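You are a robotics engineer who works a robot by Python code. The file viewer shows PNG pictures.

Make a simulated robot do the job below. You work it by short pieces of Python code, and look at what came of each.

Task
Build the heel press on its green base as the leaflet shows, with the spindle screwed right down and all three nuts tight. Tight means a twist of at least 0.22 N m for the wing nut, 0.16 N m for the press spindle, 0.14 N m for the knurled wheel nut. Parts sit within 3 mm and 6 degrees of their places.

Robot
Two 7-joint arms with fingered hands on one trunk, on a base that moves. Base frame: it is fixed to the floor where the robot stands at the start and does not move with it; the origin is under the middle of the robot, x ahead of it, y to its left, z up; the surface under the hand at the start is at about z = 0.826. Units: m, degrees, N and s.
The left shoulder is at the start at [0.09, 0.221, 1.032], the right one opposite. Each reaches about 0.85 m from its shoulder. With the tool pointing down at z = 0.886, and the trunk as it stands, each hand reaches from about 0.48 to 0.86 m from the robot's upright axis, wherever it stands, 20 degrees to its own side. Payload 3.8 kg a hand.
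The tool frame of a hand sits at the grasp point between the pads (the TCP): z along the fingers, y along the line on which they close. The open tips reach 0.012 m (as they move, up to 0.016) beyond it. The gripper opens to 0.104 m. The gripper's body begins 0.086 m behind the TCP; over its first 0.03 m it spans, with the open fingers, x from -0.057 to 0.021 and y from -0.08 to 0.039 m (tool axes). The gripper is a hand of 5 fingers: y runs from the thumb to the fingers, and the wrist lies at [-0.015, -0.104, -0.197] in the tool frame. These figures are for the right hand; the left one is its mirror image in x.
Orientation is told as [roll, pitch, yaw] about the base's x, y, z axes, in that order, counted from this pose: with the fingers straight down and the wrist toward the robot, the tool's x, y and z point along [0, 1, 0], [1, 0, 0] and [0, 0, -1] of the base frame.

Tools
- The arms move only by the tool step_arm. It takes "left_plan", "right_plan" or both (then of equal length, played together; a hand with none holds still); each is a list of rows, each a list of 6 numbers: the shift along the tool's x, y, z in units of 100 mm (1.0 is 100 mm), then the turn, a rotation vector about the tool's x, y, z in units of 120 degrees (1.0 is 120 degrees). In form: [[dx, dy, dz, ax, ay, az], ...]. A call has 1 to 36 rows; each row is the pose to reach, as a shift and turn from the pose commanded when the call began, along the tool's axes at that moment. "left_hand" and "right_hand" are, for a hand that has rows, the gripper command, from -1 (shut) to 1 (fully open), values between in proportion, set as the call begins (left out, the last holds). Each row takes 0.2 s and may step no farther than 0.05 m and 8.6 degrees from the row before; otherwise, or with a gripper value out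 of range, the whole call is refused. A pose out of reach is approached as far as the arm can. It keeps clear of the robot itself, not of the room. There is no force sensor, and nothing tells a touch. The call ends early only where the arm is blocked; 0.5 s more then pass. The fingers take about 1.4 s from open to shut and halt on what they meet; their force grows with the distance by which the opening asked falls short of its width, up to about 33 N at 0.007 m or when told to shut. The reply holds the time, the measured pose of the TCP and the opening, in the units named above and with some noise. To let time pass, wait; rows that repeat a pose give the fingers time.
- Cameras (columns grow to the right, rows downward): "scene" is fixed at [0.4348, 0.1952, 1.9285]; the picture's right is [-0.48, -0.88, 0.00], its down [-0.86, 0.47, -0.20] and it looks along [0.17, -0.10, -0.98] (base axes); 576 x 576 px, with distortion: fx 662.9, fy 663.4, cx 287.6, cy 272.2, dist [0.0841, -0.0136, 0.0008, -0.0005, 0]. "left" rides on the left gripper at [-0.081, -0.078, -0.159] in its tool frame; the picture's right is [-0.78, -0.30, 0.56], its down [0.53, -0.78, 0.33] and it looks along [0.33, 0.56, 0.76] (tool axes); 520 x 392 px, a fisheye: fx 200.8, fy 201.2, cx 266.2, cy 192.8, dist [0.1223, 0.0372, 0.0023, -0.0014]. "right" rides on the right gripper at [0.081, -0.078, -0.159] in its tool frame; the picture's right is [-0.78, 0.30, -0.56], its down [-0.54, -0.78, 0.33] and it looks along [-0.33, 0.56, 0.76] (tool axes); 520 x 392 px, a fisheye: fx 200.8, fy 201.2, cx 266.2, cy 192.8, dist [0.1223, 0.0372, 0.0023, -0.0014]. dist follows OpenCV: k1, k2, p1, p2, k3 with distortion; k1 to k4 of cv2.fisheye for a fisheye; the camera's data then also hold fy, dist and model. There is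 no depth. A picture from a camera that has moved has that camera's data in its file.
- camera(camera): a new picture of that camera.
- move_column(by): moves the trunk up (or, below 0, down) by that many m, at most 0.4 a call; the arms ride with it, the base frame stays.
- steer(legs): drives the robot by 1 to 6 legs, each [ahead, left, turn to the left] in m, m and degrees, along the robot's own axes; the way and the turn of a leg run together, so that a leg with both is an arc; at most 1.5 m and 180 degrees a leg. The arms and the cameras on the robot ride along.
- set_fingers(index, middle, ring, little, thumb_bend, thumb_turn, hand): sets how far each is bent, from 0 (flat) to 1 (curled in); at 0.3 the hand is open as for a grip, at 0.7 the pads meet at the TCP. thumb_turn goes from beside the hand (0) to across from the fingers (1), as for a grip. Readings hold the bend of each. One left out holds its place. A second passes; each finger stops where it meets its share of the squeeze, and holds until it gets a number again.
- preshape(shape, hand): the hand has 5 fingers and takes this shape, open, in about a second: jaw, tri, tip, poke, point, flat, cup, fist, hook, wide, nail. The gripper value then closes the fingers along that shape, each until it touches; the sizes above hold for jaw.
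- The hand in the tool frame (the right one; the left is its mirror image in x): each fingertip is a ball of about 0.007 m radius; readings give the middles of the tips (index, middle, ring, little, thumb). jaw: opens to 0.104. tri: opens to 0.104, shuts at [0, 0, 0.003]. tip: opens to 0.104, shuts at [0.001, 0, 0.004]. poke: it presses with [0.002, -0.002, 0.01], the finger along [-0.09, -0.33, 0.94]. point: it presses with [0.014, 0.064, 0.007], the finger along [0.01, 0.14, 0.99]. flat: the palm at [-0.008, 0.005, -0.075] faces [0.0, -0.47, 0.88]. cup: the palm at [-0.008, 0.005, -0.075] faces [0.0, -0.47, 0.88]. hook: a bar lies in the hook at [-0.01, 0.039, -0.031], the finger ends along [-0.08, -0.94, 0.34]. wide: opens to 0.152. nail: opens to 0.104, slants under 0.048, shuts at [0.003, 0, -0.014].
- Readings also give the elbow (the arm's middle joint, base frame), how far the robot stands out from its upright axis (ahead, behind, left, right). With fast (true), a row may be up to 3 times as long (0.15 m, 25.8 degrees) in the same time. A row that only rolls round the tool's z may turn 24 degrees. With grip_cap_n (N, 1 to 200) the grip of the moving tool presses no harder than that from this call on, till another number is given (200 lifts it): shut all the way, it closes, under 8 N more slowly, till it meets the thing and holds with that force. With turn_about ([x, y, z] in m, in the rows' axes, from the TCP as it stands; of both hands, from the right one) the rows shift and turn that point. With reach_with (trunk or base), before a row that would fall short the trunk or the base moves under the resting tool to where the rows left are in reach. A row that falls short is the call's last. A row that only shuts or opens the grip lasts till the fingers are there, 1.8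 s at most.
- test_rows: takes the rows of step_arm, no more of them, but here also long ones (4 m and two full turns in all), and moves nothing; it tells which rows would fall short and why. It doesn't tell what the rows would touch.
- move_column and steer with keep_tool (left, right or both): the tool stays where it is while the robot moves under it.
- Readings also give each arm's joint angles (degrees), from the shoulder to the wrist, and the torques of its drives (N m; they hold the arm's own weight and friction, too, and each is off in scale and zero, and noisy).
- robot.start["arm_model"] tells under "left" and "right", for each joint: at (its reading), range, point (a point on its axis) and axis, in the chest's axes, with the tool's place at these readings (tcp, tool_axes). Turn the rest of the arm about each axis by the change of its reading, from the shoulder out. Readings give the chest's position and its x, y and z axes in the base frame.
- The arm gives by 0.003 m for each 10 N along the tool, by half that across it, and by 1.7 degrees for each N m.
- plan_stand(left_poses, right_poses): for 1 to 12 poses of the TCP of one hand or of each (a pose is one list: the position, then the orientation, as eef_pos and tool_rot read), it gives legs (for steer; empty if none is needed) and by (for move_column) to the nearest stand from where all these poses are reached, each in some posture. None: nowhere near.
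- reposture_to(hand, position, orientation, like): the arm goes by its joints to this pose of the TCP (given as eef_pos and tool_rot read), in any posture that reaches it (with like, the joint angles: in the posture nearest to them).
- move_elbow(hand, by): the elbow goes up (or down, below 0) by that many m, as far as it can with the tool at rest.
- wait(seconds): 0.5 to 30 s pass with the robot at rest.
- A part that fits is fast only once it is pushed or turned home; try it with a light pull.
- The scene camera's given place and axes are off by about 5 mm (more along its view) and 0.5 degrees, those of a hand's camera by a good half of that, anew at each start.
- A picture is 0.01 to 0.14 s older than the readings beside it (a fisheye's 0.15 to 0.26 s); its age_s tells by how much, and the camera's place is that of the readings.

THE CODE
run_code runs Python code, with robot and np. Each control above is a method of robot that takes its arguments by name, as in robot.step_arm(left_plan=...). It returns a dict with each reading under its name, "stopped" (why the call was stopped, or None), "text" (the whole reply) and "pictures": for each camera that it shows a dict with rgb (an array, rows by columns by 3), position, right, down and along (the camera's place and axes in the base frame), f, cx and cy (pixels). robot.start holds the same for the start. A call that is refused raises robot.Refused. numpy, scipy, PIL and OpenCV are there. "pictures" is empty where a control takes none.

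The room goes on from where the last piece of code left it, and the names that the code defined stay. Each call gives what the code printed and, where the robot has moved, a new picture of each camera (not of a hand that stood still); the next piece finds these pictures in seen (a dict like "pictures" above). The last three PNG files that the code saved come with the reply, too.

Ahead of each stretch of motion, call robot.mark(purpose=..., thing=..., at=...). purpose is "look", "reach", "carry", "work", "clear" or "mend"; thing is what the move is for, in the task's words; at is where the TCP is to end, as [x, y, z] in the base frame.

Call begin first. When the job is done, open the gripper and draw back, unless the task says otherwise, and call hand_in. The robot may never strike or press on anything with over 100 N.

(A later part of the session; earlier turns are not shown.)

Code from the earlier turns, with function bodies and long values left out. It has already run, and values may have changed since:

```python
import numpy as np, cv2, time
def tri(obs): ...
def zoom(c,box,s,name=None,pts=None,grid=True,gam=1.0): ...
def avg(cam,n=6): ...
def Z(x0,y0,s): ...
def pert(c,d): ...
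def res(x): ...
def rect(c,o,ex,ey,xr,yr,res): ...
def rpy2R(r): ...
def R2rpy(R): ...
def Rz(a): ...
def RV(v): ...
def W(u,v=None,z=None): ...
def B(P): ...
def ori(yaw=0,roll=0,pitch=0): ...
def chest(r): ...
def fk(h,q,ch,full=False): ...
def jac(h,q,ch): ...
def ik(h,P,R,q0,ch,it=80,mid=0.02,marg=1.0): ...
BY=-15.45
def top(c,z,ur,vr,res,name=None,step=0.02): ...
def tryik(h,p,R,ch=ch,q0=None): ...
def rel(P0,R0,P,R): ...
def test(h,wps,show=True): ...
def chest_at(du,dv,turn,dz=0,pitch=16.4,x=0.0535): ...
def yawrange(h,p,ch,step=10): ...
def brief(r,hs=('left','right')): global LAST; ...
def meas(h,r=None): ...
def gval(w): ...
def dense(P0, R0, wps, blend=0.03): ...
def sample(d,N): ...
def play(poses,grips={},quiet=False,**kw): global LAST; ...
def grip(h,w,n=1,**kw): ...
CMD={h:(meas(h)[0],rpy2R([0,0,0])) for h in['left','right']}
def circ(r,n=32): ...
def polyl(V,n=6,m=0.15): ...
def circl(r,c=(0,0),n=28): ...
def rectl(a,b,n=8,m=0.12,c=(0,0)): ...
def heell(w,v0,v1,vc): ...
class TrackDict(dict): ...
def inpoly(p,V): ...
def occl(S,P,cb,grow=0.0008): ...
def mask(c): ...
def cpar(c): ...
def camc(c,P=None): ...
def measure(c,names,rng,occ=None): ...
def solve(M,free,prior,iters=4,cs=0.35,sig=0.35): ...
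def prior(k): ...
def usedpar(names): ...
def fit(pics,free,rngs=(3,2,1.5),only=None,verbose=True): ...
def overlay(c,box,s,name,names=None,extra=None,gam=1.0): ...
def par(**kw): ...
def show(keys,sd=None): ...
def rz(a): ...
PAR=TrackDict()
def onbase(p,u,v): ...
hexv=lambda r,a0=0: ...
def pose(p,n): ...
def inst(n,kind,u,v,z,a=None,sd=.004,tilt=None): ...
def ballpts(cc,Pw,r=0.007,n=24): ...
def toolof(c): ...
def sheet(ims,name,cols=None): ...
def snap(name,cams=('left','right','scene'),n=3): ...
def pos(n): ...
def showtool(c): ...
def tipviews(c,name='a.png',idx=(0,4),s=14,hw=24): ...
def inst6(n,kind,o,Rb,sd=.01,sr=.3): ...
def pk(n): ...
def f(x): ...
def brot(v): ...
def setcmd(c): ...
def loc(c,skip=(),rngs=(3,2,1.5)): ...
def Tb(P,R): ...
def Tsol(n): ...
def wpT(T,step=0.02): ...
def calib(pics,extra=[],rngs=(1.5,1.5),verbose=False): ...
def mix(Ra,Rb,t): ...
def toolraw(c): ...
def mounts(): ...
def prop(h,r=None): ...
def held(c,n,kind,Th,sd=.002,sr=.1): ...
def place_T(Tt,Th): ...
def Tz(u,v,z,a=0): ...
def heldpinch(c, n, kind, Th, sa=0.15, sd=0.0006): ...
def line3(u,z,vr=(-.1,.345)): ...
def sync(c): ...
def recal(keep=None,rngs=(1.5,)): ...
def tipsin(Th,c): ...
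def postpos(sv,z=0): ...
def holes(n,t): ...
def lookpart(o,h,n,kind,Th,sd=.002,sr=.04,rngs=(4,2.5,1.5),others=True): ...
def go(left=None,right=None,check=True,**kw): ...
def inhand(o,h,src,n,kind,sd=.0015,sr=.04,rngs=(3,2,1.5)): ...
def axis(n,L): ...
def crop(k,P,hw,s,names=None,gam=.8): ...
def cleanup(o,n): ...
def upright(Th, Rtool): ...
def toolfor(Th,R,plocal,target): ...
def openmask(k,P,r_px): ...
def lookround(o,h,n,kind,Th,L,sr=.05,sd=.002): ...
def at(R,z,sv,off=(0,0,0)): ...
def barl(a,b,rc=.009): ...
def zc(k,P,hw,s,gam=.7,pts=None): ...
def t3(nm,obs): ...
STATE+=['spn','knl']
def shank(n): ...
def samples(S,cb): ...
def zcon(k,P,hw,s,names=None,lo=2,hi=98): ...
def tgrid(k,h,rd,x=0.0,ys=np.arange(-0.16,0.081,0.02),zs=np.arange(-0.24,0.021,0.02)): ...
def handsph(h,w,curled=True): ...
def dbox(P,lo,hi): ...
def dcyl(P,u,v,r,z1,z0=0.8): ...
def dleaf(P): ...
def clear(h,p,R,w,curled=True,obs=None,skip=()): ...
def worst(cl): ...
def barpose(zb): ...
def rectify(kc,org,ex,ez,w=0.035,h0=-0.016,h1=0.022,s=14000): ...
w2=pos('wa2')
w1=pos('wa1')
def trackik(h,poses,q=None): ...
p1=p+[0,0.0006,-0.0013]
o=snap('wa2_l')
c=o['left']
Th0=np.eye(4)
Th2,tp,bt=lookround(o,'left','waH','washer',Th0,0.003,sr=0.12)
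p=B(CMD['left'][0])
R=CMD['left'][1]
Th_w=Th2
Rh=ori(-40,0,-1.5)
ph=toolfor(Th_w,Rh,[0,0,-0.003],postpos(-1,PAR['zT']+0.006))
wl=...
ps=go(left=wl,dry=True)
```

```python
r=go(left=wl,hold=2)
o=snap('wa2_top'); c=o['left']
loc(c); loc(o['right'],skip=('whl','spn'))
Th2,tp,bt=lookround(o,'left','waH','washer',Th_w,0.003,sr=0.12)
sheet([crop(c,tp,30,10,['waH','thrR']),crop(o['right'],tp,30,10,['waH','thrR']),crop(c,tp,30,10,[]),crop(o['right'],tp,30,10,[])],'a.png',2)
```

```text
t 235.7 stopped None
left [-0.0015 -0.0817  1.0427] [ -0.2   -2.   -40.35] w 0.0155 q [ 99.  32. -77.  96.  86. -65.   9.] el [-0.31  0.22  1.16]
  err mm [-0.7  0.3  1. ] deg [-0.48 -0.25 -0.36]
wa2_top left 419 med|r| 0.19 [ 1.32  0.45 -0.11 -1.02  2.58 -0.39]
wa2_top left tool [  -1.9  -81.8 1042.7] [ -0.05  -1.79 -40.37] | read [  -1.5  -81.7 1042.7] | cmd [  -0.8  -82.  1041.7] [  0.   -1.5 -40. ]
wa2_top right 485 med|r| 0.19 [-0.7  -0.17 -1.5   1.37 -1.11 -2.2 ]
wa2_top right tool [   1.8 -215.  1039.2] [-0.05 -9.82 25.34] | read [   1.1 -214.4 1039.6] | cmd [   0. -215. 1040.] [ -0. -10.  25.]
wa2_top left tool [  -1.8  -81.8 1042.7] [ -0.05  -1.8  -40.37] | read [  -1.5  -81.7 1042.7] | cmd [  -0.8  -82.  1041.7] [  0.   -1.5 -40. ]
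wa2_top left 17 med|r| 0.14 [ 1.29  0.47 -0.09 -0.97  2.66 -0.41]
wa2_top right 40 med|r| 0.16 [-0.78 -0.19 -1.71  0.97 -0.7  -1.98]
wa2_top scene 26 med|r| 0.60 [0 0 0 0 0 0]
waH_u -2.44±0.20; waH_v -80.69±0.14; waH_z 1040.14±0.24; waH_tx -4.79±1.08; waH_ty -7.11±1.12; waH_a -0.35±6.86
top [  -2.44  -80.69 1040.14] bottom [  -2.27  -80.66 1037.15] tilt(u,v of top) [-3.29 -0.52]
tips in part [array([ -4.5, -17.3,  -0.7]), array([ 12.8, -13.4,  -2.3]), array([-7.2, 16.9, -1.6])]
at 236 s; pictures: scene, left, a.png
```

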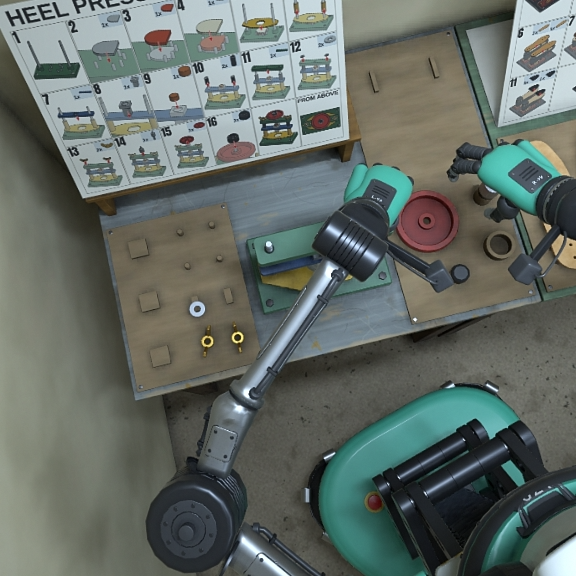

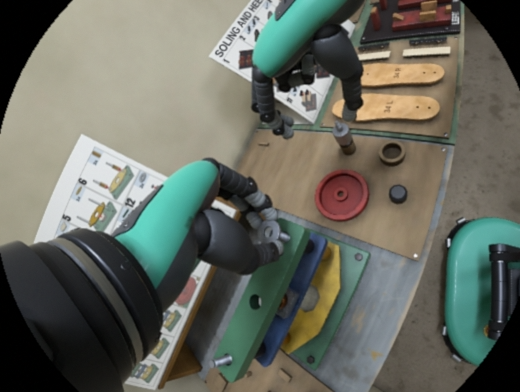

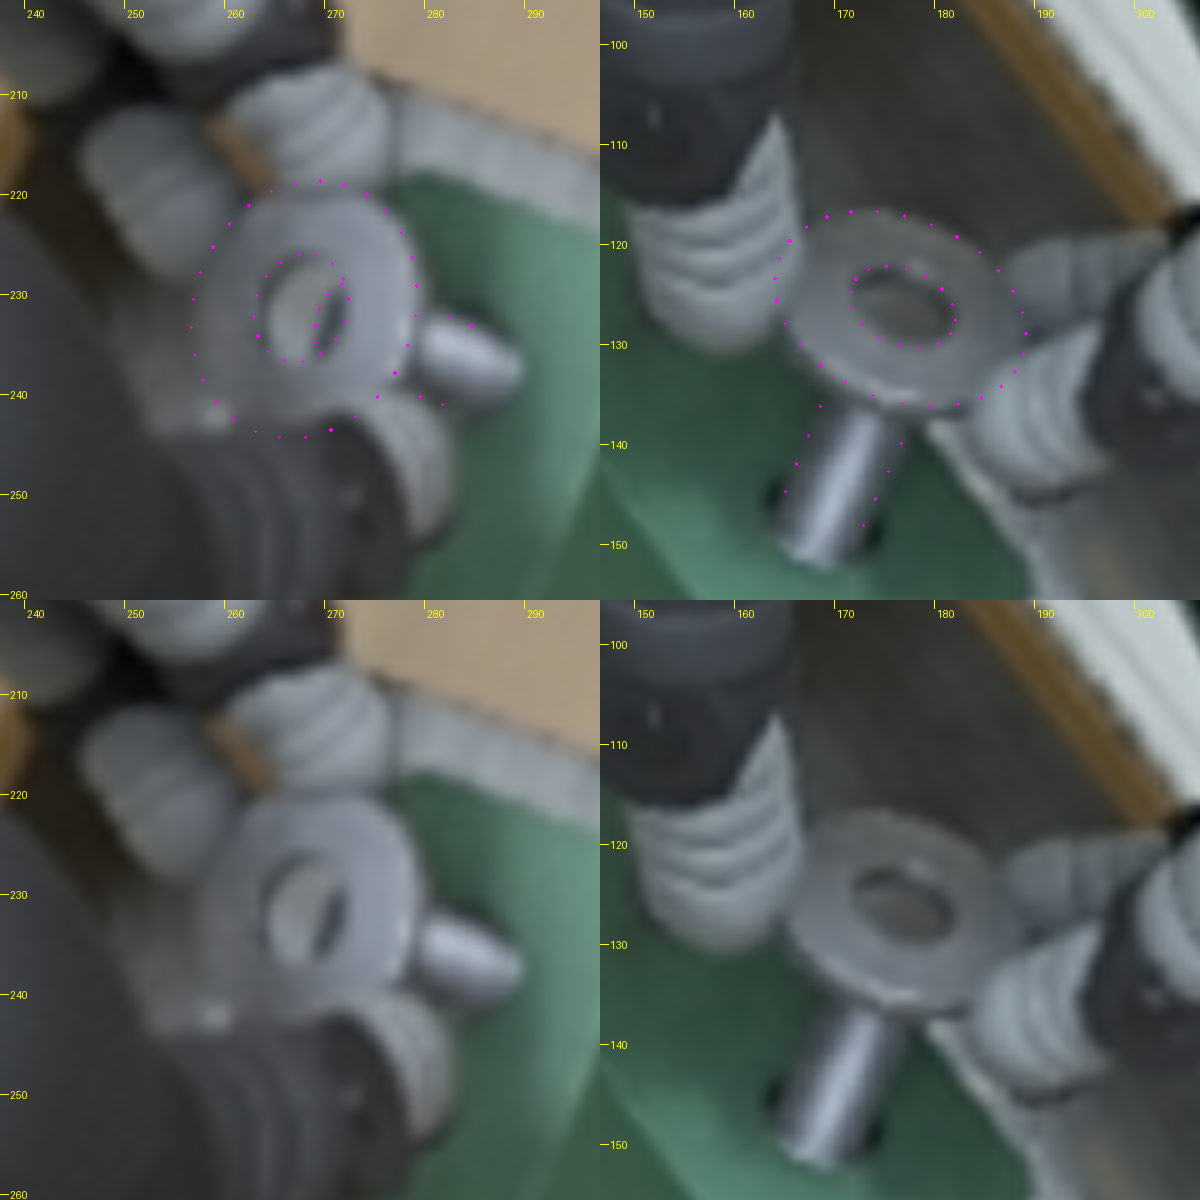

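```python
sync(c); Th_w=Th2; Rh=CMD['left'][1]
pA=toolfor(Th_w,Rh,[0,0,-0.0015],postpos(-1,PAR['zT']+0.003))
r=go(left=[(pA,Rh,0.003)],hold=2)
o=snap('wa2_top2'); c=o['left']
loc(c); loc(o['right'],skip=('whl','spn'))
Th2,tp,bt=lookround(o,'left','waH','washer',Th_w,0.003,sr=0.05)
sheet([crop(c,tp,25,10,['waH','thrR']),crop(o['right'],tp,25,10,['waH','thrR']),crop(c,tp,25,10,[]),crop(o['right'],tp,25,10,[])],'a.png',2)
```

```text
t 236.8 stopped None
left [ 0.0009 -0.0826  1.0353] [ -0.2   -2.   -40.35] w 0.0155 q [ 98.  32. -77.  96.  86. -64.   9.] el [-0.31  0.22  1.16]
  err mm [ 1.4 -0.6 -0.4] deg [-0.15 -0.04  0.01]
wa2_top2 left 427 med|r| 0.23 [ 0.93  1.18 -0.16 -0.38  2.68  2.31]
wa2_top2 left tool [  -0.6  -82.5 1035.1] [ -0.14  -1.83 -40.38] | read [   0.9  -82.6 1035.3] | cmd [  -0.5  -82.  1035.7] [ -0.11  -1.88 -40.36]
wa2_top2 right 491 med|r| 0.19 [-0.83 -0.13 -1.81  1.61 -0.99 -2.1 ]
wa2_top2 right tool [   1.6 -214.9 1039.2] [-0.04 -9.83 25.34] | read [   1.2 -214.4 1039.5] | cmd [   0. -215. 1040.] [ -0. -10.  25.]
wa2_top2 left tool [  -0.6  -82.5 1035.1] [ -0.14  -1.83 -40.38] | read [   0.9  -82.6 1035.3] | cmd [  -0.5  -82.  1035.7] [ -0.11  -1.88 -40.36]
wa2_top2 left 20 med|r| 0.14 [ 0.93  1.18 -0.16 -0.39  2.67  2.3 ]
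wa2_top2 right 37 med|r| 0.15 [-0.91 -0.22 -1.98  1.31 -0.59 -2.18]
wa2_top2 scene 19 med|r| 0.53 [0 0 0 0 0 0]
waH_u -1.16±0.20; waH_v -81.41±0.13; waH_z 1032.45±0.25; waH_tx 0.43±1.10; waH_ty -0.22±0.97; waH_a 0.02±2.86
top [  -1.16  -81.41 1032.45] bottom [  -0.98  -81.37 1029.46] tilt(u,v of top) [-3.48 -0.85]
tips in part [array([ -4.8, -16.4,  -0.7]), array([ 12.8, -13.4,  -2.2]), array([-5.7, 16.5, -1.3])]
at 237 s; pictures: scene, left, a.png
```

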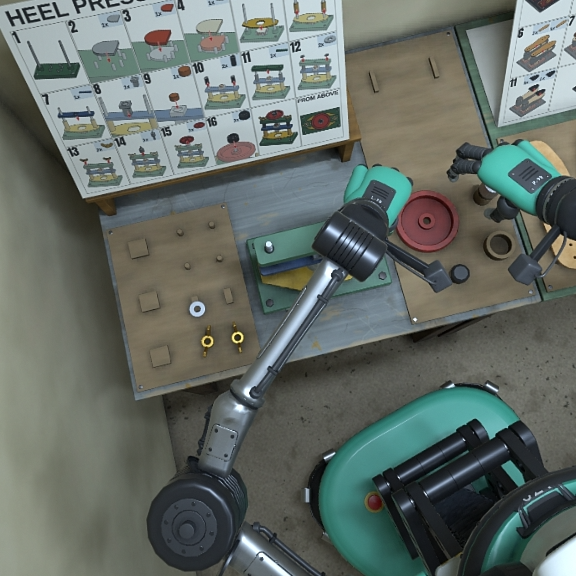

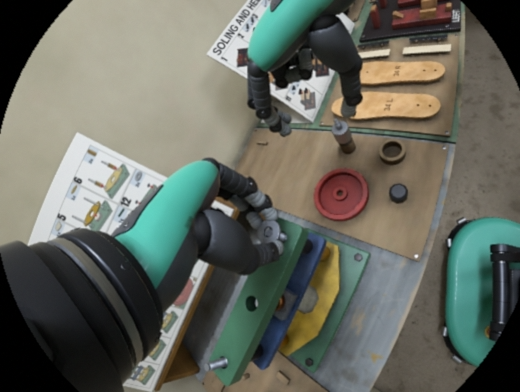

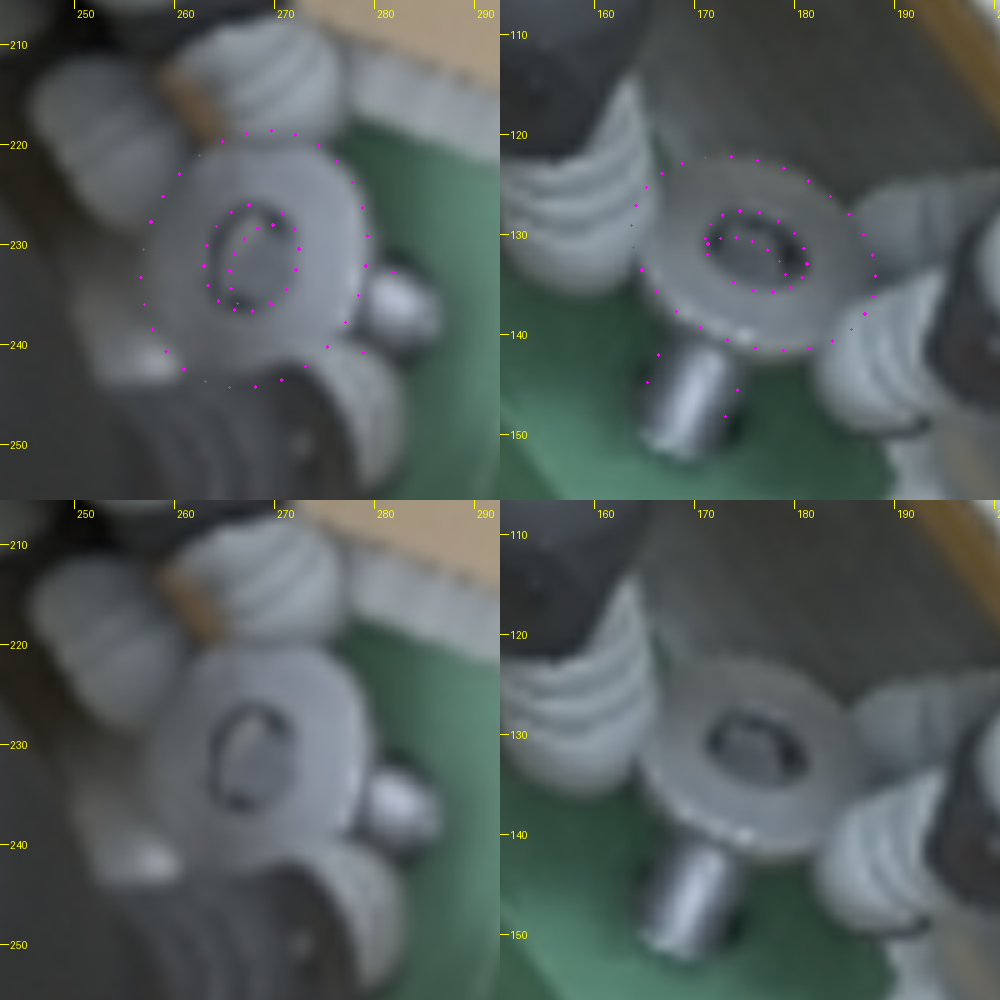

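```python
sync(c); Th_w=Th2; Rh=CMD['left'][1]; p=B(CMD['left'][0])
pD=p+[0,0.0005,-0.0145]
print(LAST['left_joint torques'])
r=go(left=[(p+[0,0.0004,-0.006],Rh,0.003,0),(pD,Rh,0.004)],hold=1)
print(LAST['left_joint torques'])
o=snap('wa2_in'); c=o['left']
loc(c); loc(o['right'],skip=('whl','spn'))
Th2,tp,bt=lookround(o,'left','waH','washer',Th_w,0.003,sr=0.08)
sheet([crop(c,tp,25,10,['waH','thrR']),crop(o['right'],tp,25,10,['waH','thrR']),crop(c,tp,25,10,[]),crop(o['right'],tp,25,10,[])],'a.png',2)
```

```text
[13.33, -1.4, 8.43, -0.34, -0.18, 0.67, -0.1]
t 238.2 stopped None
left [ 0.0002 -0.0819  1.0211] [ -0.2   -2.   -40.35] w 0.0155 q [ 97.  32. -78.  96.  85. -63.   9.] el [-0.31  0.22  1.15]
  err mm [0.3 0.2 0.4] deg [-0.09 -0.05  0.02]
[12.98, -0.66, 8.22, 0.03, -0.25, 0.72, -0.08]
wa2_in left 422 med|r| 0.20 [ 0.57 -0.05  0.39 -0.09  0.49  0.7 ]
wa2_in left tool [  -0.1  -81.8 1021.2] [ -0.11  -1.78 -40.41] | read [   0.2  -81.9 1021.1] | cmd [  -0.2  -82.  1020.7] [ -0.17  -1.9  -40.37]
wa2_in right 475 med|r| 0.19 [-0.76 -0.12  0.71  1.03  0.7  -1.17]
wa2_in right tool [   1.2 -215.  1039.7] [-0.09 -9.85 25.33] | read [   1.2 -214.4 1039.5] | cmd [   0. -215. 1040.] [ -0. -10.  25.]
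wa2_in left tool [  -0.1  -81.8 1021.2] [ -0.1   -1.78 -40.41] | read [   0.2  -81.9 1021.1] | cmd [  -0.2  -82.  1020.7] [ -0.17  -1.9  -40.37]
wa2_in left 12 med|r| 0.15 [ 0.61 -0.09  0.38 -0.15  0.37  0.77]
wa2_in right 28 med|r| 0.35 [-0.82 -0.14  0.65  0.79  0.86 -1.02]
wa2_in scene 18 med|r| 0.54 [0 0 0 0 0 0]
waH_u -0.21±0.27; waH_v -80.41±0.16; waH_z 1018.34±0.35; waH_tx 0.69±1.47; waH_ty -1.30±1.77; waH_a 0.02±4.57
top [  -0.21  -80.41 1018.34] bottom [   0.03  -80.32 1015.35] tilt(u,v of top) [-4.76 -1.61]
tips in part [array([ -5.3, -16.5,  -0.4]), array([ 11.4, -13.2,  -2.3]), array([-6.3, 16.5, -0.9])]
at 238 s; pictures: scene, left, a.png
```

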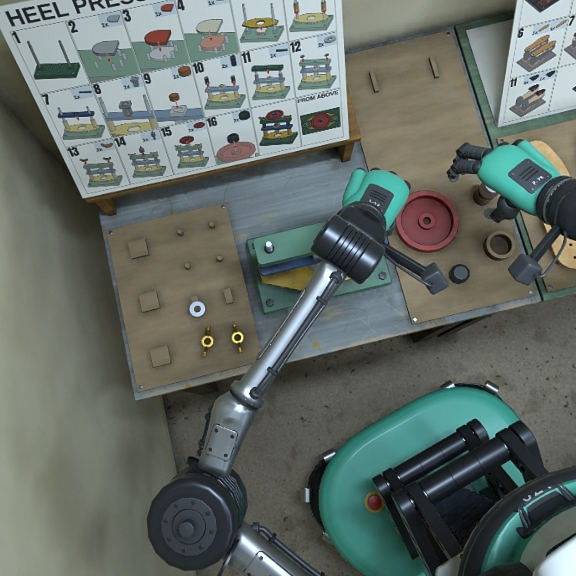

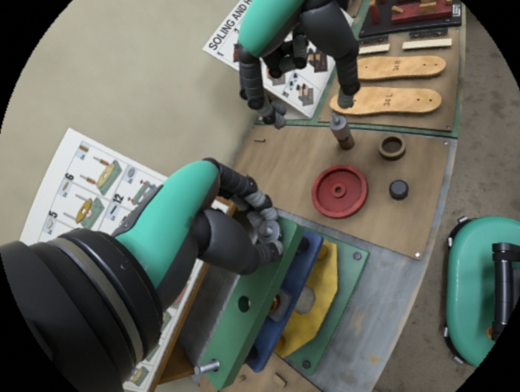

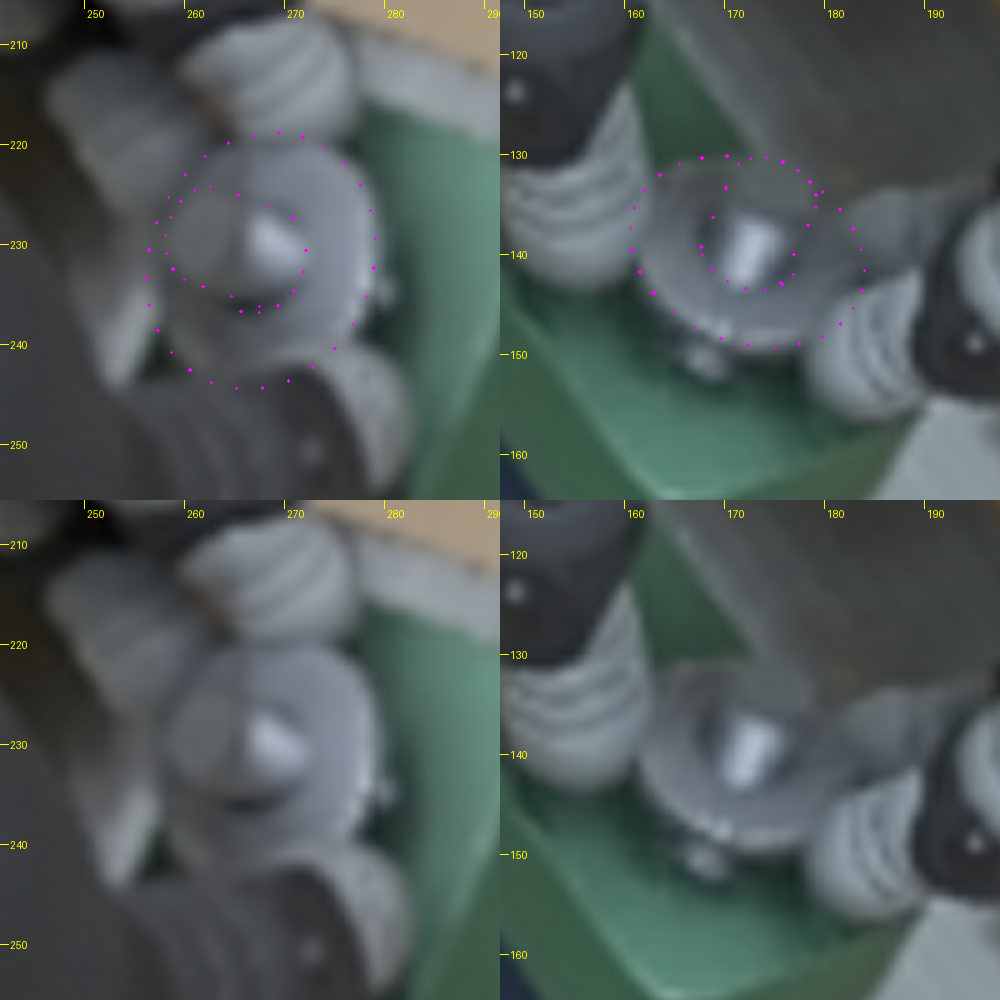

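```python
sync(c); p=B(CMD['left'][0]); Rh=CMD['left'][1]
robot.mark(purpose='clear',thing='washer',at=list(W(p+[0,0,0.04])))
r=grip('left',0.036,n=2)
o2=snap('wa2_rel',cams=('left','right'),n=2)
cleanup(o,'waH')
Rw1=ori(-85,0,-1.5); pw1=np.r_[w1[:2],0.8385]+Rz(-BY)@Rw1@np.array([0,0.0012,0])
wl=[(p+[0,0.002,0.042],Rh,0.03,0.015),(np.array([-0.015,0.15,1.066]),ori(-62,0,-1.5),0.045,0.04),(pw1+[0,0.0,0.10],Rw1,0.045,0.04),(pw1+[0,0.0,0.014],Rw1,0.035)]
ps=go(left=wl,dry=True)
for (P,R_),t in zip(ps['left'],trackik('left',ps['left'])): print(np.round(B(P)*1000),worst(clear('left',B(P),R_,0.036)),np.round(t[0]),np.round(t[3],2))
P=postpos(-1,1.01)
sheet([crop(o2['left'],P,25,10,[]),crop(o2['right'],P,25,10,[])],'a.png',2)
```

```text
t 239.8 stopped None
left [-0.0008 -0.0826  1.0202] [ -0.2   -2.   -40.35] w 0.036 q [ 97.  32. -78.  97.  84. -63.  10.] el [-0.31  0.22  1.15]
  err mm [-0.7 -0.8 -1. ] deg [-0.13 -0.06  0.03]
13 rows; every row is in reach
left fingertips at the last pose, as now bent (base frame): [[0.634, 0.224, 0.85], [0.652, 0.221, 0.849], [0.673, 0.251, 0.908], [0.685, 0.25, 0.915], [0.652, 0.273, 0.849]]
[  -0.  -81. 1044.] ('postR', 14.6, 'thumb') [ 97.  31. -74.  95.  85. -67.   9.] [-0.31  0.22  1.15]
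[  -1.  -62. 1063.] ('postR', 25.5, 'fing') [ 97.  33. -71.  94.  88. -70.   4.] [-0.31  0.23  1.15]
[  -4.  -19. 1064.] ('postR', 38.0, 'fing') [ 95.  37. -67.  93.  93. -72.  -7.] [-0.33  0.24  1.14]
[  -7.   25. 1064.] ('postL', 38.6, 'thumb') [ 93.  41. -65.  89.  98. -75. -18.] [-0.34  0.25  1.14]
[ -10.   70. 1065.] ('postL', 30.4, 'thumb') [ 92.  43. -63.  85. 102. -79. -29.] [-0.35  0.26  1.14]
[ -13.  114. 1065.] ('postL', 26.3, 'fing') [ 92.  45. -62.  78. 106. -83. -40.] [-0.36  0.27  1.14]
[ -17.  153. 1050.] ('postL', 38.7, 'fing') [ 91.  45. -62.  72. 109. -88. -52.] [-0.36  0.27  1.13]
[ -22.  176. 1013.] ('green', 37.9, 'fing') [ 89.  45. -63.  66. 111. -90. -64.] [-0.36  0.27  1.12]
[-27. 195. 973.] ('green', 47.0, 'fing') [ 86.  44. -64.  60. 112. -93. -76.] [-0.36  0.26  1.11]
[-31. 208. 934.] ('green', 56.4, 'fing') [ 84.  41. -65.  54. 111. -95. -87.] [-0.35  0.26  1.1 ]
[-32. 212. 900.] ('blue', 59.9, 'fing') [ 81.  41. -64.  52. 110. -94. -90.] [-0.35  0.25  1.09]
[-32. 212. 868.] ('blue', 60.3, 'fing') [ 77.  39. -63.  50. 108. -92. -93.] [-0.35  0.25  1.07]
[-32. 212. 853.] ('base', 63.2, 'fing') [ 76.  38. -62.  49. 106. -91. -94.] [-0.35  0.24  1.07]
at 240 s; pictures: scene, left, a.png
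```

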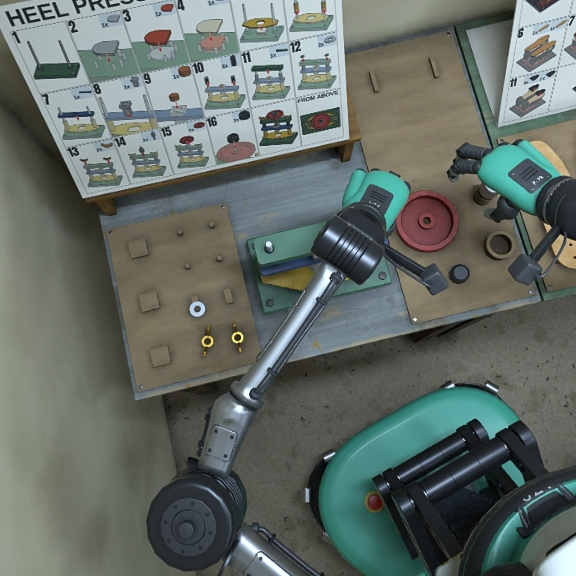

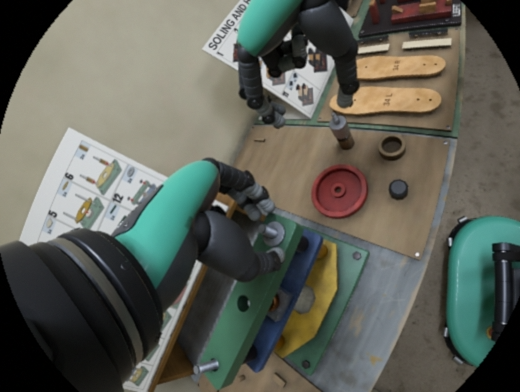

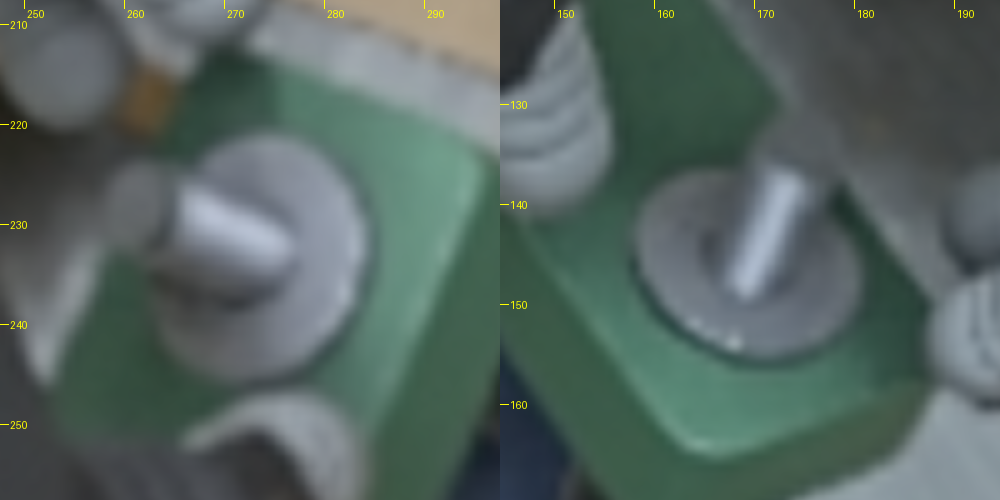

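```python
robot.mark(purpose='reach',thing='washer',at=list(W(pw1)))
r=go(left=wl,hold=2)
o=snap('wa1_h'); c=o['left']
inst('waRP','washer',-0.001,-0.081,1.008,sd=0.002); STATE.append('waRP')
for k in o.values(): k['sol']=k['sol']+['waRP']
loc(c,skip=('waRP',)); loc(o['right'],skip=('waRP','whl','spn'))
sd,M=fit([o['right'],o['scene']],pk('waRP'),(2,1.5),only=['waRP']); show(pk('waRP'),sd)
print('washer in tool',np.round(1000*toolof(c)[1].T@(W(w1)-toolof(c)[0]),1)); print(LAST['left_fingertips'])
sheet([crop(c,w1,40,8,['wa1']),crop(o['right'],postpos(-1,1.01),20,16,['waRP'])],'a.png',2)
```

```text
t 242.9 stopped None
left [-0.0325  0.2125  0.8528] [ -0.4   -1.2  -84.65] w 0.036 q [ 78.  39. -68.  49. 111. -89. -94.] el [-0.35  0.25  1.08]
  err mm [-1.   0.5  0.3] deg [0.26 0.43 0.34]
wa1_h left 569 med|r| 0.21 [-0.02  0.88 -1.56  1.93  0.91 -0.72]
wa1_h left tool [-33.  214.4 853.5] [ -0.39  -1.32 -84.6 ] | read [-32.5 212.5 852.8] | cmd [-31.5 212.  852.5] [  0.   -1.5 -85. ]
wa1_h right 474 med|r| 0.14 [-0.95 -0.12  1.01  1.11  0.71 -1.34]
wa1_h right tool [   1.3 -214.8 1039.5] [-0.1  -9.86 25.34] | read [   1.2 -214.4 1039.6] | cmd [   0. -215. 1040.] [ -0. -10.  25.]
wa1_h right 31 med|r| 0.33 [-0.95 -0.12  1.01  1.11  0.71 -1.34]
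wa1_h scene 36 med|r| 0.12 [0 0 0 0 0 0]
waRP_u -0.86±0.14; waRP_v -80.64±0.11; waRP_z 1008.00±0.24
washer in tool [ 1.4  0.9 18.3]
[[-0.0088, 0.0257, 0.0041], [0.0084, 0.0249, 0.004], [0.0254, -0.0062, -0.0557], [0.0354, -0.0075, -0.0618], [0.0005, -0.0264, 0.0025]]
at 243 s; pictures: scene, left, a.png
```

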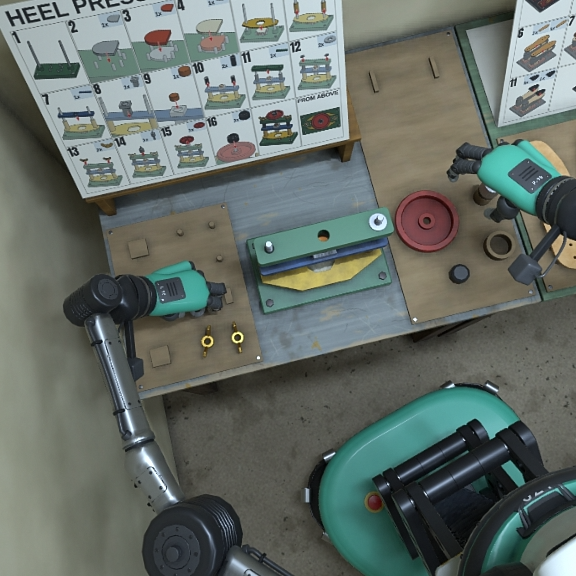

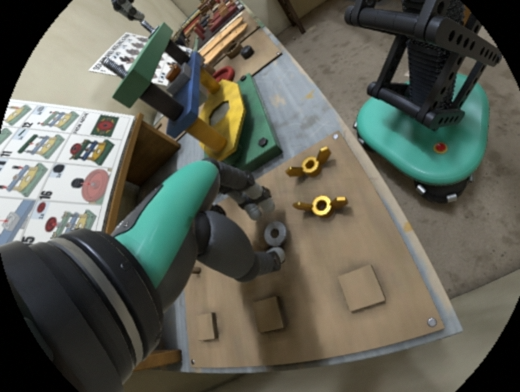

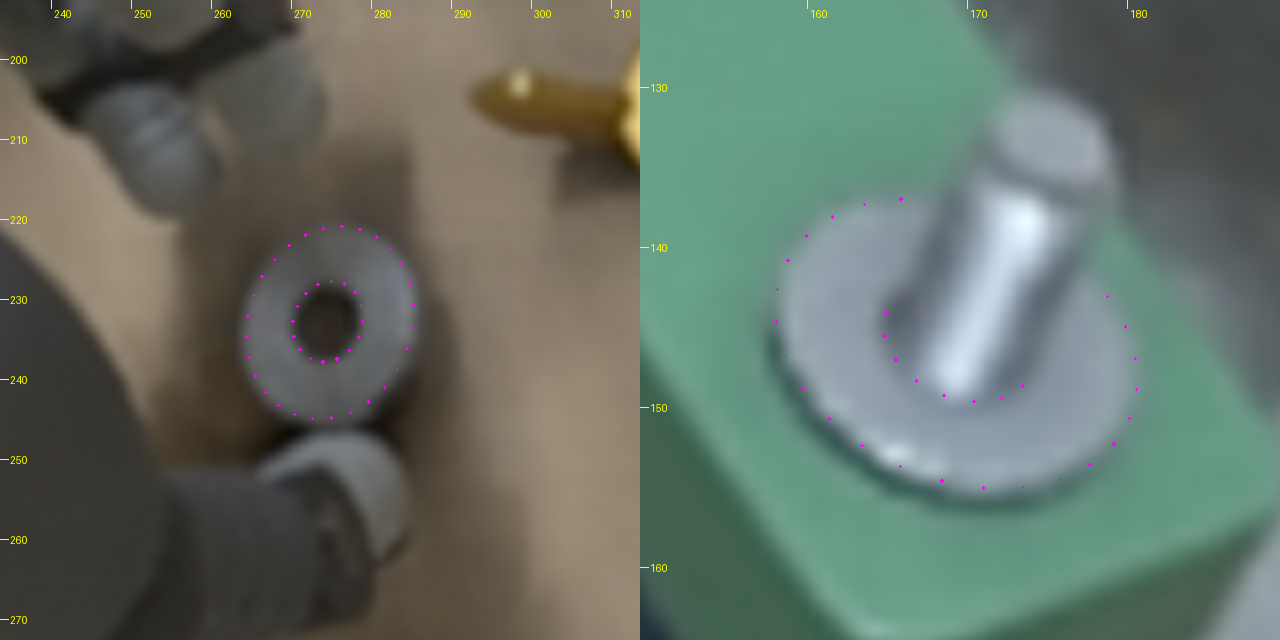

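```python
sync(c)
r=go(left=[(pw1+[0,0,0.004],Rw1,0.006,0.001),(pw1,Rw1,0.003)],hold=1)
print(LAST['left_joint torques'])
o=snap('wa1_d',cams=('left',)); c=o['left']; loc(c)
P,R=toolof(c); d=1000*R.T@(W(w1)-P); print('washer in tool',np.round(d,1)); tz=(B(P+c['tips'][[0,1,4]]@R.T)-w1)*1000; print('tips rel washer top',np.round(tz,1))
if abs(d[0])<1.5 and abs(d[1]+1.2)<2 and d[2]<4.3:
    r=grip('left',0.0,n=7,grip_cap_n=5)
    print(LAST['left_joint torques'])
    o=snap('wa1_g'); c=o['left']
    loc(c,skip=('wa1',)); loc(o['right'],skip=('wa1','whl','spn'))
    Th_w=inhand(o,'left','wa1','waH','washer',sr=0.03)
    print(np.round(Th_w,4)); tipsin(Th_w,c)
    sheet([crop(c,w1,30,10,['waH']),crop(o['right'],w1,30,10,['waH']),crop(c,w1,30,10,[])],'a.png',3)
```

```text
t 244.1 stopped None
left [-0.0311  0.2105  0.8392] [  0.1   -1.3  -85.15] w 0.0362 q [ 78.  39. -71.  48. 113. -88. -96.] el [-0.34  0.25  1.07]
  err mm [ 0.5 -1.5  0.7] deg [ 0.21 -0.08 -0.15]
[14.27, 1.24, 5.56, 1.69, 0.69, 0.02, -0.06]
wa1_d left 533 med|r| 0.22 [ 0.62  1.01 -0.28  0.87 -0.   -1.05]
wa1_d left tool [-31.3 212.1 839. ] [  0.12  -1.42 -85.11] | read [-31.1 210.5 839.2] | cmd [-31.5 212.  838.5] [  0.   -1.5 -85. ]
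washer in tool [-0.2 -1.2  3.8]
tips rel washer top [[ -6.3 -27.5   0.3]
 [ 10.8 -25.2   0.5]
 [ -2.   25.7   0.5]]
t 247.1 stopped None
left [-0.0313  0.2106  0.8394] [  0.1   -1.3  -85.05] w 0.0165 q [ 78.  39. -71.  48. 113. -88. -96.] el [-0.34  0.25  1.07]
  err mm [ 0.2 -1.4  0.9] deg [ 0.21 -0.08 -0.05]
[13.46, 0.68, 4.92, 1.65, 0.42, 0.05, -0.07]
wa1_g left 509 med|r| 0.22 [ 0.52  0.89  0.02  1.09  0.23 -1.04]
wa1_g left tool [-31.5 212.  839.1] [  0.11  -1.39 -85.09] | read [-31.3 210.6 839.4] | cmd [-31.5 212.  838.5] [  0.   -1.5 -85. ]
wa1_g right 500 med|r| 0.14 [-0.78  0.02  0.91  1.53  0.61 -1.13]
wa1_g right tool [   1.  -215.1 1039.6] [-0.08 -9.9  25.35] | read [   0.8 -214.6 1039.7] | cmd [   0. -215. 1040.] [ -0. -10.  25.]
wa1_g left tool [-31.5 212.  839.1] [  0.11  -1.39 -85.09] | read [-31.3 210.6 839.4] | cmd [-31.5 212.  838.5] [  0.   -1.5 -85. ]
wa1_g left 23 med|r| 0.28 [ 0.52  0.89  0.02  1.09  0.23 -1.03]
wa1_g right 43 med|r| 0.51 [-0.79 -0.01  0.71  1.17  0.93 -1.  ]
wa1_g scene 1 med|r| 0.00 [0 0 0 0 0 0]
waH_u -31.59±0.23; waH_v 212.76±0.23; waH_z 834.90±0.35; waH_tx 0.50±1.34; waH_ty -1.60±1.28; waH_a -0.01±1.72
[[ 0.996   0.0857 -0.0267 -0.    ]
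 [ 0.0865 -0.9958  0.0305 -0.0009]
 [-0.024  -0.0327 -0.9992  0.0042]
 [ 0.      0.      0.      1.    ]]
tips in part [array([ -8.2, -15.3,   0.2]), array([ 10.6, -14. ,  -0.1]), array([-1.2, 19.8,  0.3])]
at 247 s; pictures: scene, left, a.png
```

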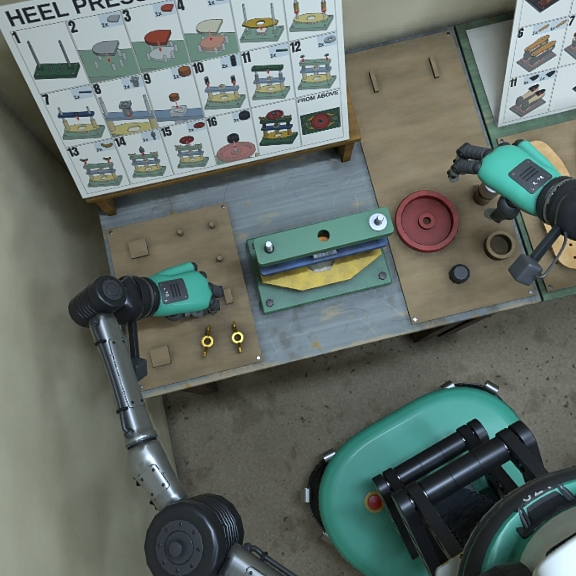

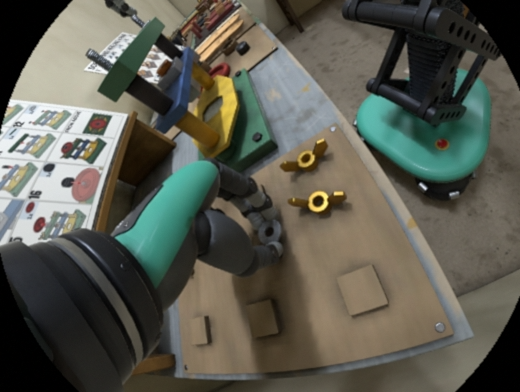

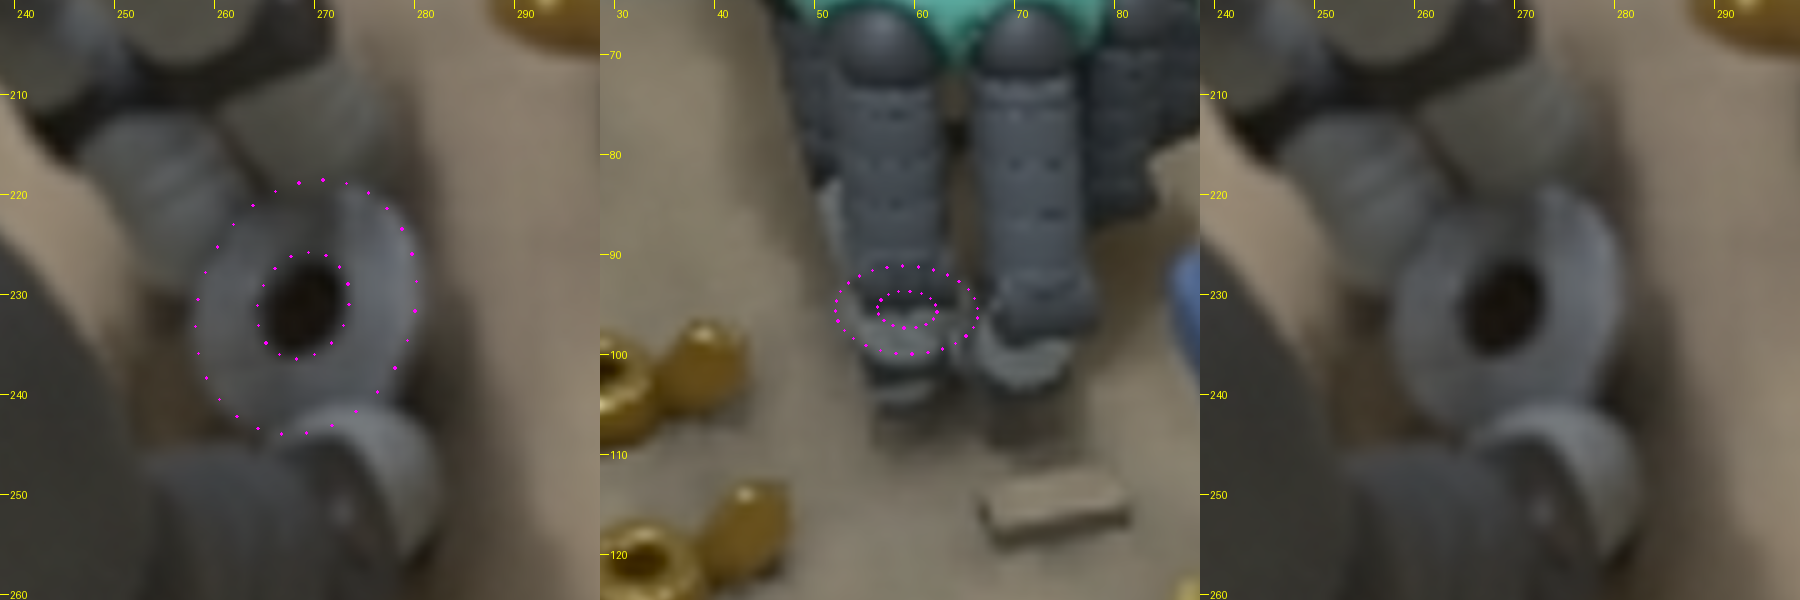

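```python
STATE.remove('wa1'); sync(c); p=B(CMD['left'][0]); R=CMD['left'][1]
robot.mark(purpose='carry',thing='washer',at=list(W(postpos(1,1.04))))
r=go(left=[(p+[0,0,0.008],R,0.004,0.002),(p+[0.001,-0.002,0.035],R,0.012)],hold=1)
o=snap('wa1_l'); c=o['left']
loc(c); loc(o['right'],skip=('whl','spn'))
print(c['tips'][[0,1,4]])
Th2,tp,bt=lookround(o,'left','waH','washer',Th_w,0.003,sr=0.04)
sheet([crop(c,tp,30,10,['waH']),crop(c,tp,30,10,[]),crop(o['right'],tp,30,10,[])],'a.png',3)
```

```text
t 248.6 stopped None
left [-0.0305  0.2086  0.8715] [  0.1   -1.4  -85.15] w 0.0174 q [ 81.  40. -70.  51. 112. -90. -92.] el [-0.35  0.26  1.08]
  err mm [-0.1 -1.  -2.7] deg [-0.05  0.   -0.08]
wa1_l left 575 med|r| 0.20 [ 0.04  0.88 -0.09  1.91 -0.99 -0.17]
wa1_l left tool [-30.7 209.8 872.4] [  0.05  -1.42 -85.14] | read [-30.5 208.6 871.5] | cmd [-30.4 209.6 874.2] [  0.11  -1.35 -85.07]
wa1_l right 495 med|r| 0.14 [-0.72  0.03  0.83  1.4   0.57 -0.94]
wa1_l right tool [   1.2 -215.  1039.6] [-0.08 -9.87 25.33] | read [   1.2 -214.3 1039.6] | cmd [   0. -215. 1040.] [ -0. -10.  25.]
[[-0.0085  0.0137  0.0052]
 [ 0.0093  0.014   0.0045]
 [ 0.0005 -0.0203  0.0026]]
wa1_l left tool [-30.7 209.8 872.4] [  0.05  -1.43 -85.14] | read [-30.5 208.6 871.5] | cmd [-30.4 209.6 874.2] [  0.11  -1.35 -85.07]
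wa1_l left 22 med|r| 0.48 [ 0.05  0.89 -0.07  1.97 -1.   -0.2 ]
wa1_l right 40 med|r| 0.47 [-0.73  0.    0.72  1.15  0.75 -0.85]
wa1_l scene 23 med|r| 0.37 [0 0 0 0 0 0]
waH_u -30.33±0.20; waH_v 210.75±0.20; waH_z 867.48±0.33; waH_tx -0.63±1.68; waH_ty 0.90±1.73; waH_a -0.01±2.29
top [-30.33 210.75 867.48] bottom [-30.29 210.74 864.48] tilt(u,v of top) [-0.65  0.18]
tips in part [array([ -7.6, -15.5,   0.1]), array([ 10.2, -14.2,   0.6]), array([-1.5, 19.2,  1.9])]
at 249 s; pictures: scene, left, a.png
```

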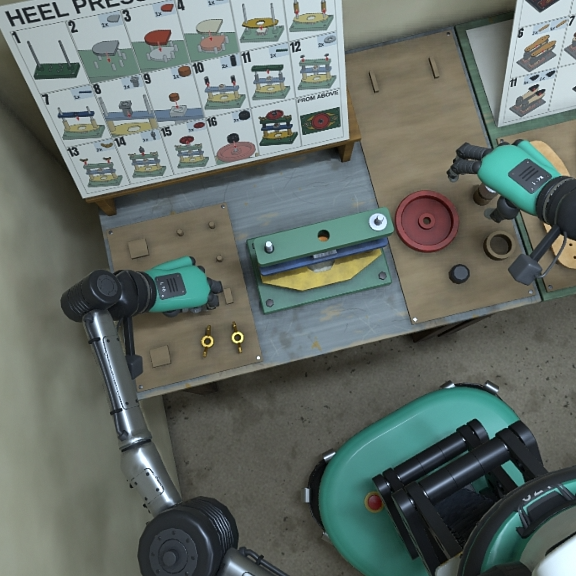

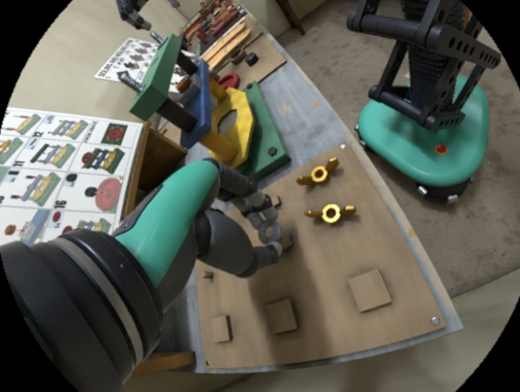

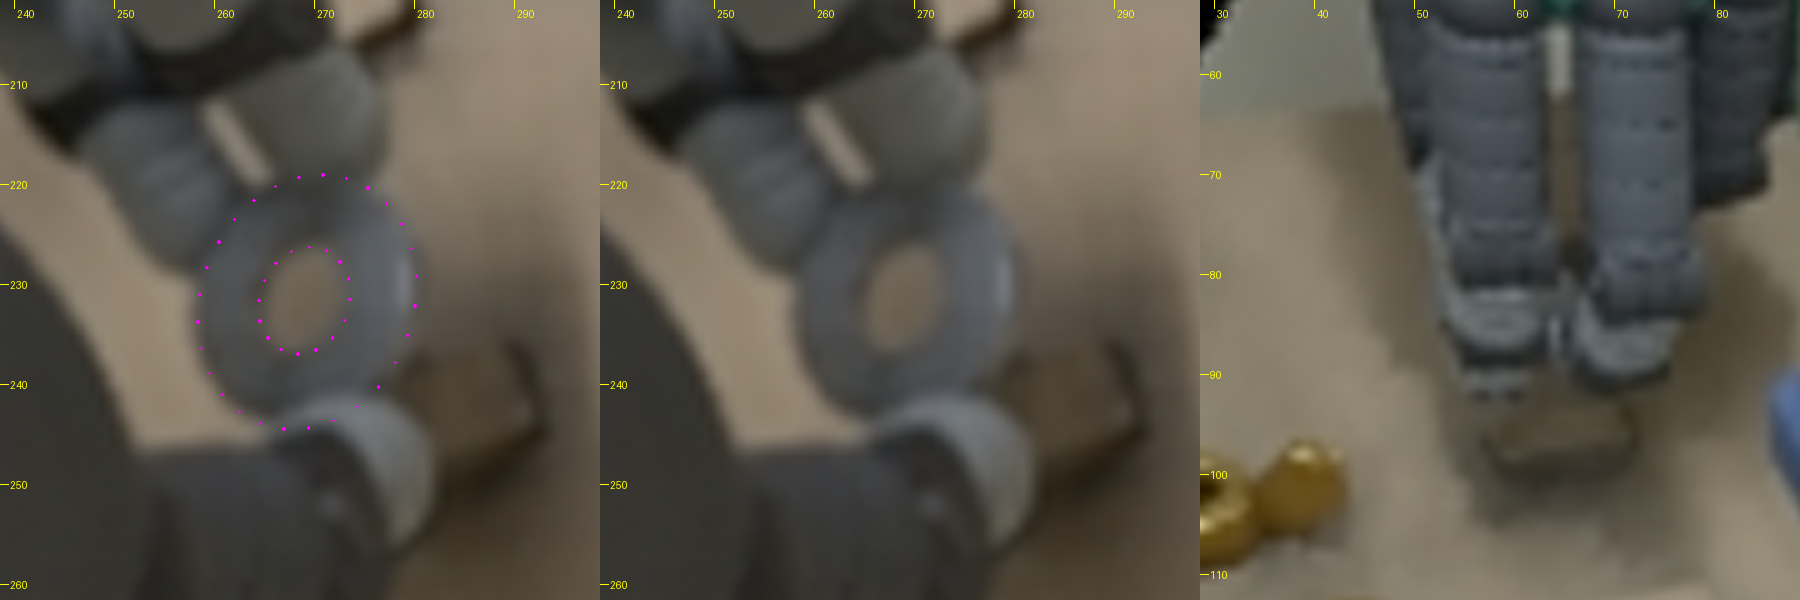

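```python
sync(c); p=B(CMD['left'][0]); R=CMD['left'][1]; Th_w=Th2
Rh=ori(-35,0,-1.5)
ph=toolfor(Th_w,Rh,[0,0,-0.003],postpos(1,PAR['zT']+0.004))
wl=[(np.array([-0.025,0.195,0.97]),ori(-72,0,-1.5),0.035,0.04),(np.array([-0.012,0.15,1.062]),ori(-50,0,-1.5),0.04,0.03),(ph+[0,0.006,0.020],Rh,0.03,0.012),(ph,Rh,0.008)]
ps=go(left=wl,dry=True)
cl=[worst(clear('left',B(P),R_,0.017)) for P,R_ in ps['left']]; print(cl)
if min(x[1] for x in cl[:-3])>12:
    r=go(left=wl,hold=2)
    o=snap('wa1_top'); c=o['left']
    loc(c); loc(o['right'],skip=('whl','spn'))
    Th2,tp,bt=lookround(o,'left','waH','washer',Th_w,0.003,sr=0.08)
    sheet([crop(c,tp,25,10,['waH','thrL']),crop(o['right'],tp,25,10,['waH','thrL']),crop(c,tp,25,10,[]),crop(o['right'],tp,25,10,[])],'a.png',2)
```

```text
12 rows; every row is in reach
left fingertips at the last pose, as now bent (base frame): [[0.644, 0.093, 1.039], [0.658, 0.104, 1.038], [0.657, 0.131, 1.105], [0.665, 0.14, 1.111], [0.63, 0.126, 1.038]]
[('blue', 59.0, 'fing'), ('green', 57.3, 'fing'), ('green', 49.9, 'fing'), ('green', 46.4, 'fing'), ('green', 44.5, 'fing'), ('green', 46.1, 'fing'), ('postL', 32.7, 'fing'), ('postL', 21.7, 'fing'), ('postL', 20.3, 'fing'), ('postL', 17.2, 'fing'), ('postL', 11.0, 'thumb'), ('postL', 5.0, 'thumb')]
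t 251.7 stopped None
left [-0.0002  0.077   1.0417] [ -0.2   -1.8  -35.05] w 0.0176 q [ 96.  49. -73.  93.  94. -67.  -7.] el [-0.37  0.28  1.15]
  err mm [ 0.6 -1.3  1.1] deg [-0.34 -0.13 -0.06]
wa1_top left 510 med|r| 0.18 [ 0.08 -0.27  0.05 -1.29  1.67  1.95]
wa1_top left tool [  -1.    78.3 1041.5] [ -0.03  -1.74 -35.03] | read [  -0.2   77.  1041.7] | cmd [  -0.8   78.2 1040.6] [ -0.   -1.5 -35. ]
wa1_top right 498 med|r| 0.14 [-0.8   0.21  0.82  1.39  0.6  -0.92]
wa1_top right tool [   1.2 -215.  1039.3] [-0.08 -9.85 25.34] | read [   1.3 -214.3 1039.4] | cmd [   0. -215. 1040.] [ -0. -10.  25.]
wa1_top left tool [  -1.    78.3 1041.5] [ -0.03  -1.75 -35.03] | read [  -0.2   77.  1041.7] | cmd [  -0.8   78.2 1040.6] [ -0.   -1.5 -35. ]
wa1_top left 23 med|r| 0.28 [ 0.07 -0.24  0.04 -1.24  1.67  1.93]
wa1_top right 39 med|r| 0.27 [-0.8   0.19  0.75  1.24  0.72 -0.95]
wa1_top scene 19 med|r| 0.32 [0 0 0 0 0 0]
waH_u -2.42±0.16; waH_v 78.61±0.14; waH_z 1037.78±0.19; waH_tx 3.56±1.10; waH_ty 3.72±1.18; waH_a -0.01±4.58
top [  -2.42   78.61 1037.78] bottom [  -2.57   78.8  1034.8 ] tilt(u,v of top) [ 2.95 -3.69]
tips in part [array([ -8.1, -16.1,   2. ]), array([ 11.2, -14.5,   0.6]), array([-1.4, 18.7, -1.8])]
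at 252 s; pictures: scene, left, a.png
```

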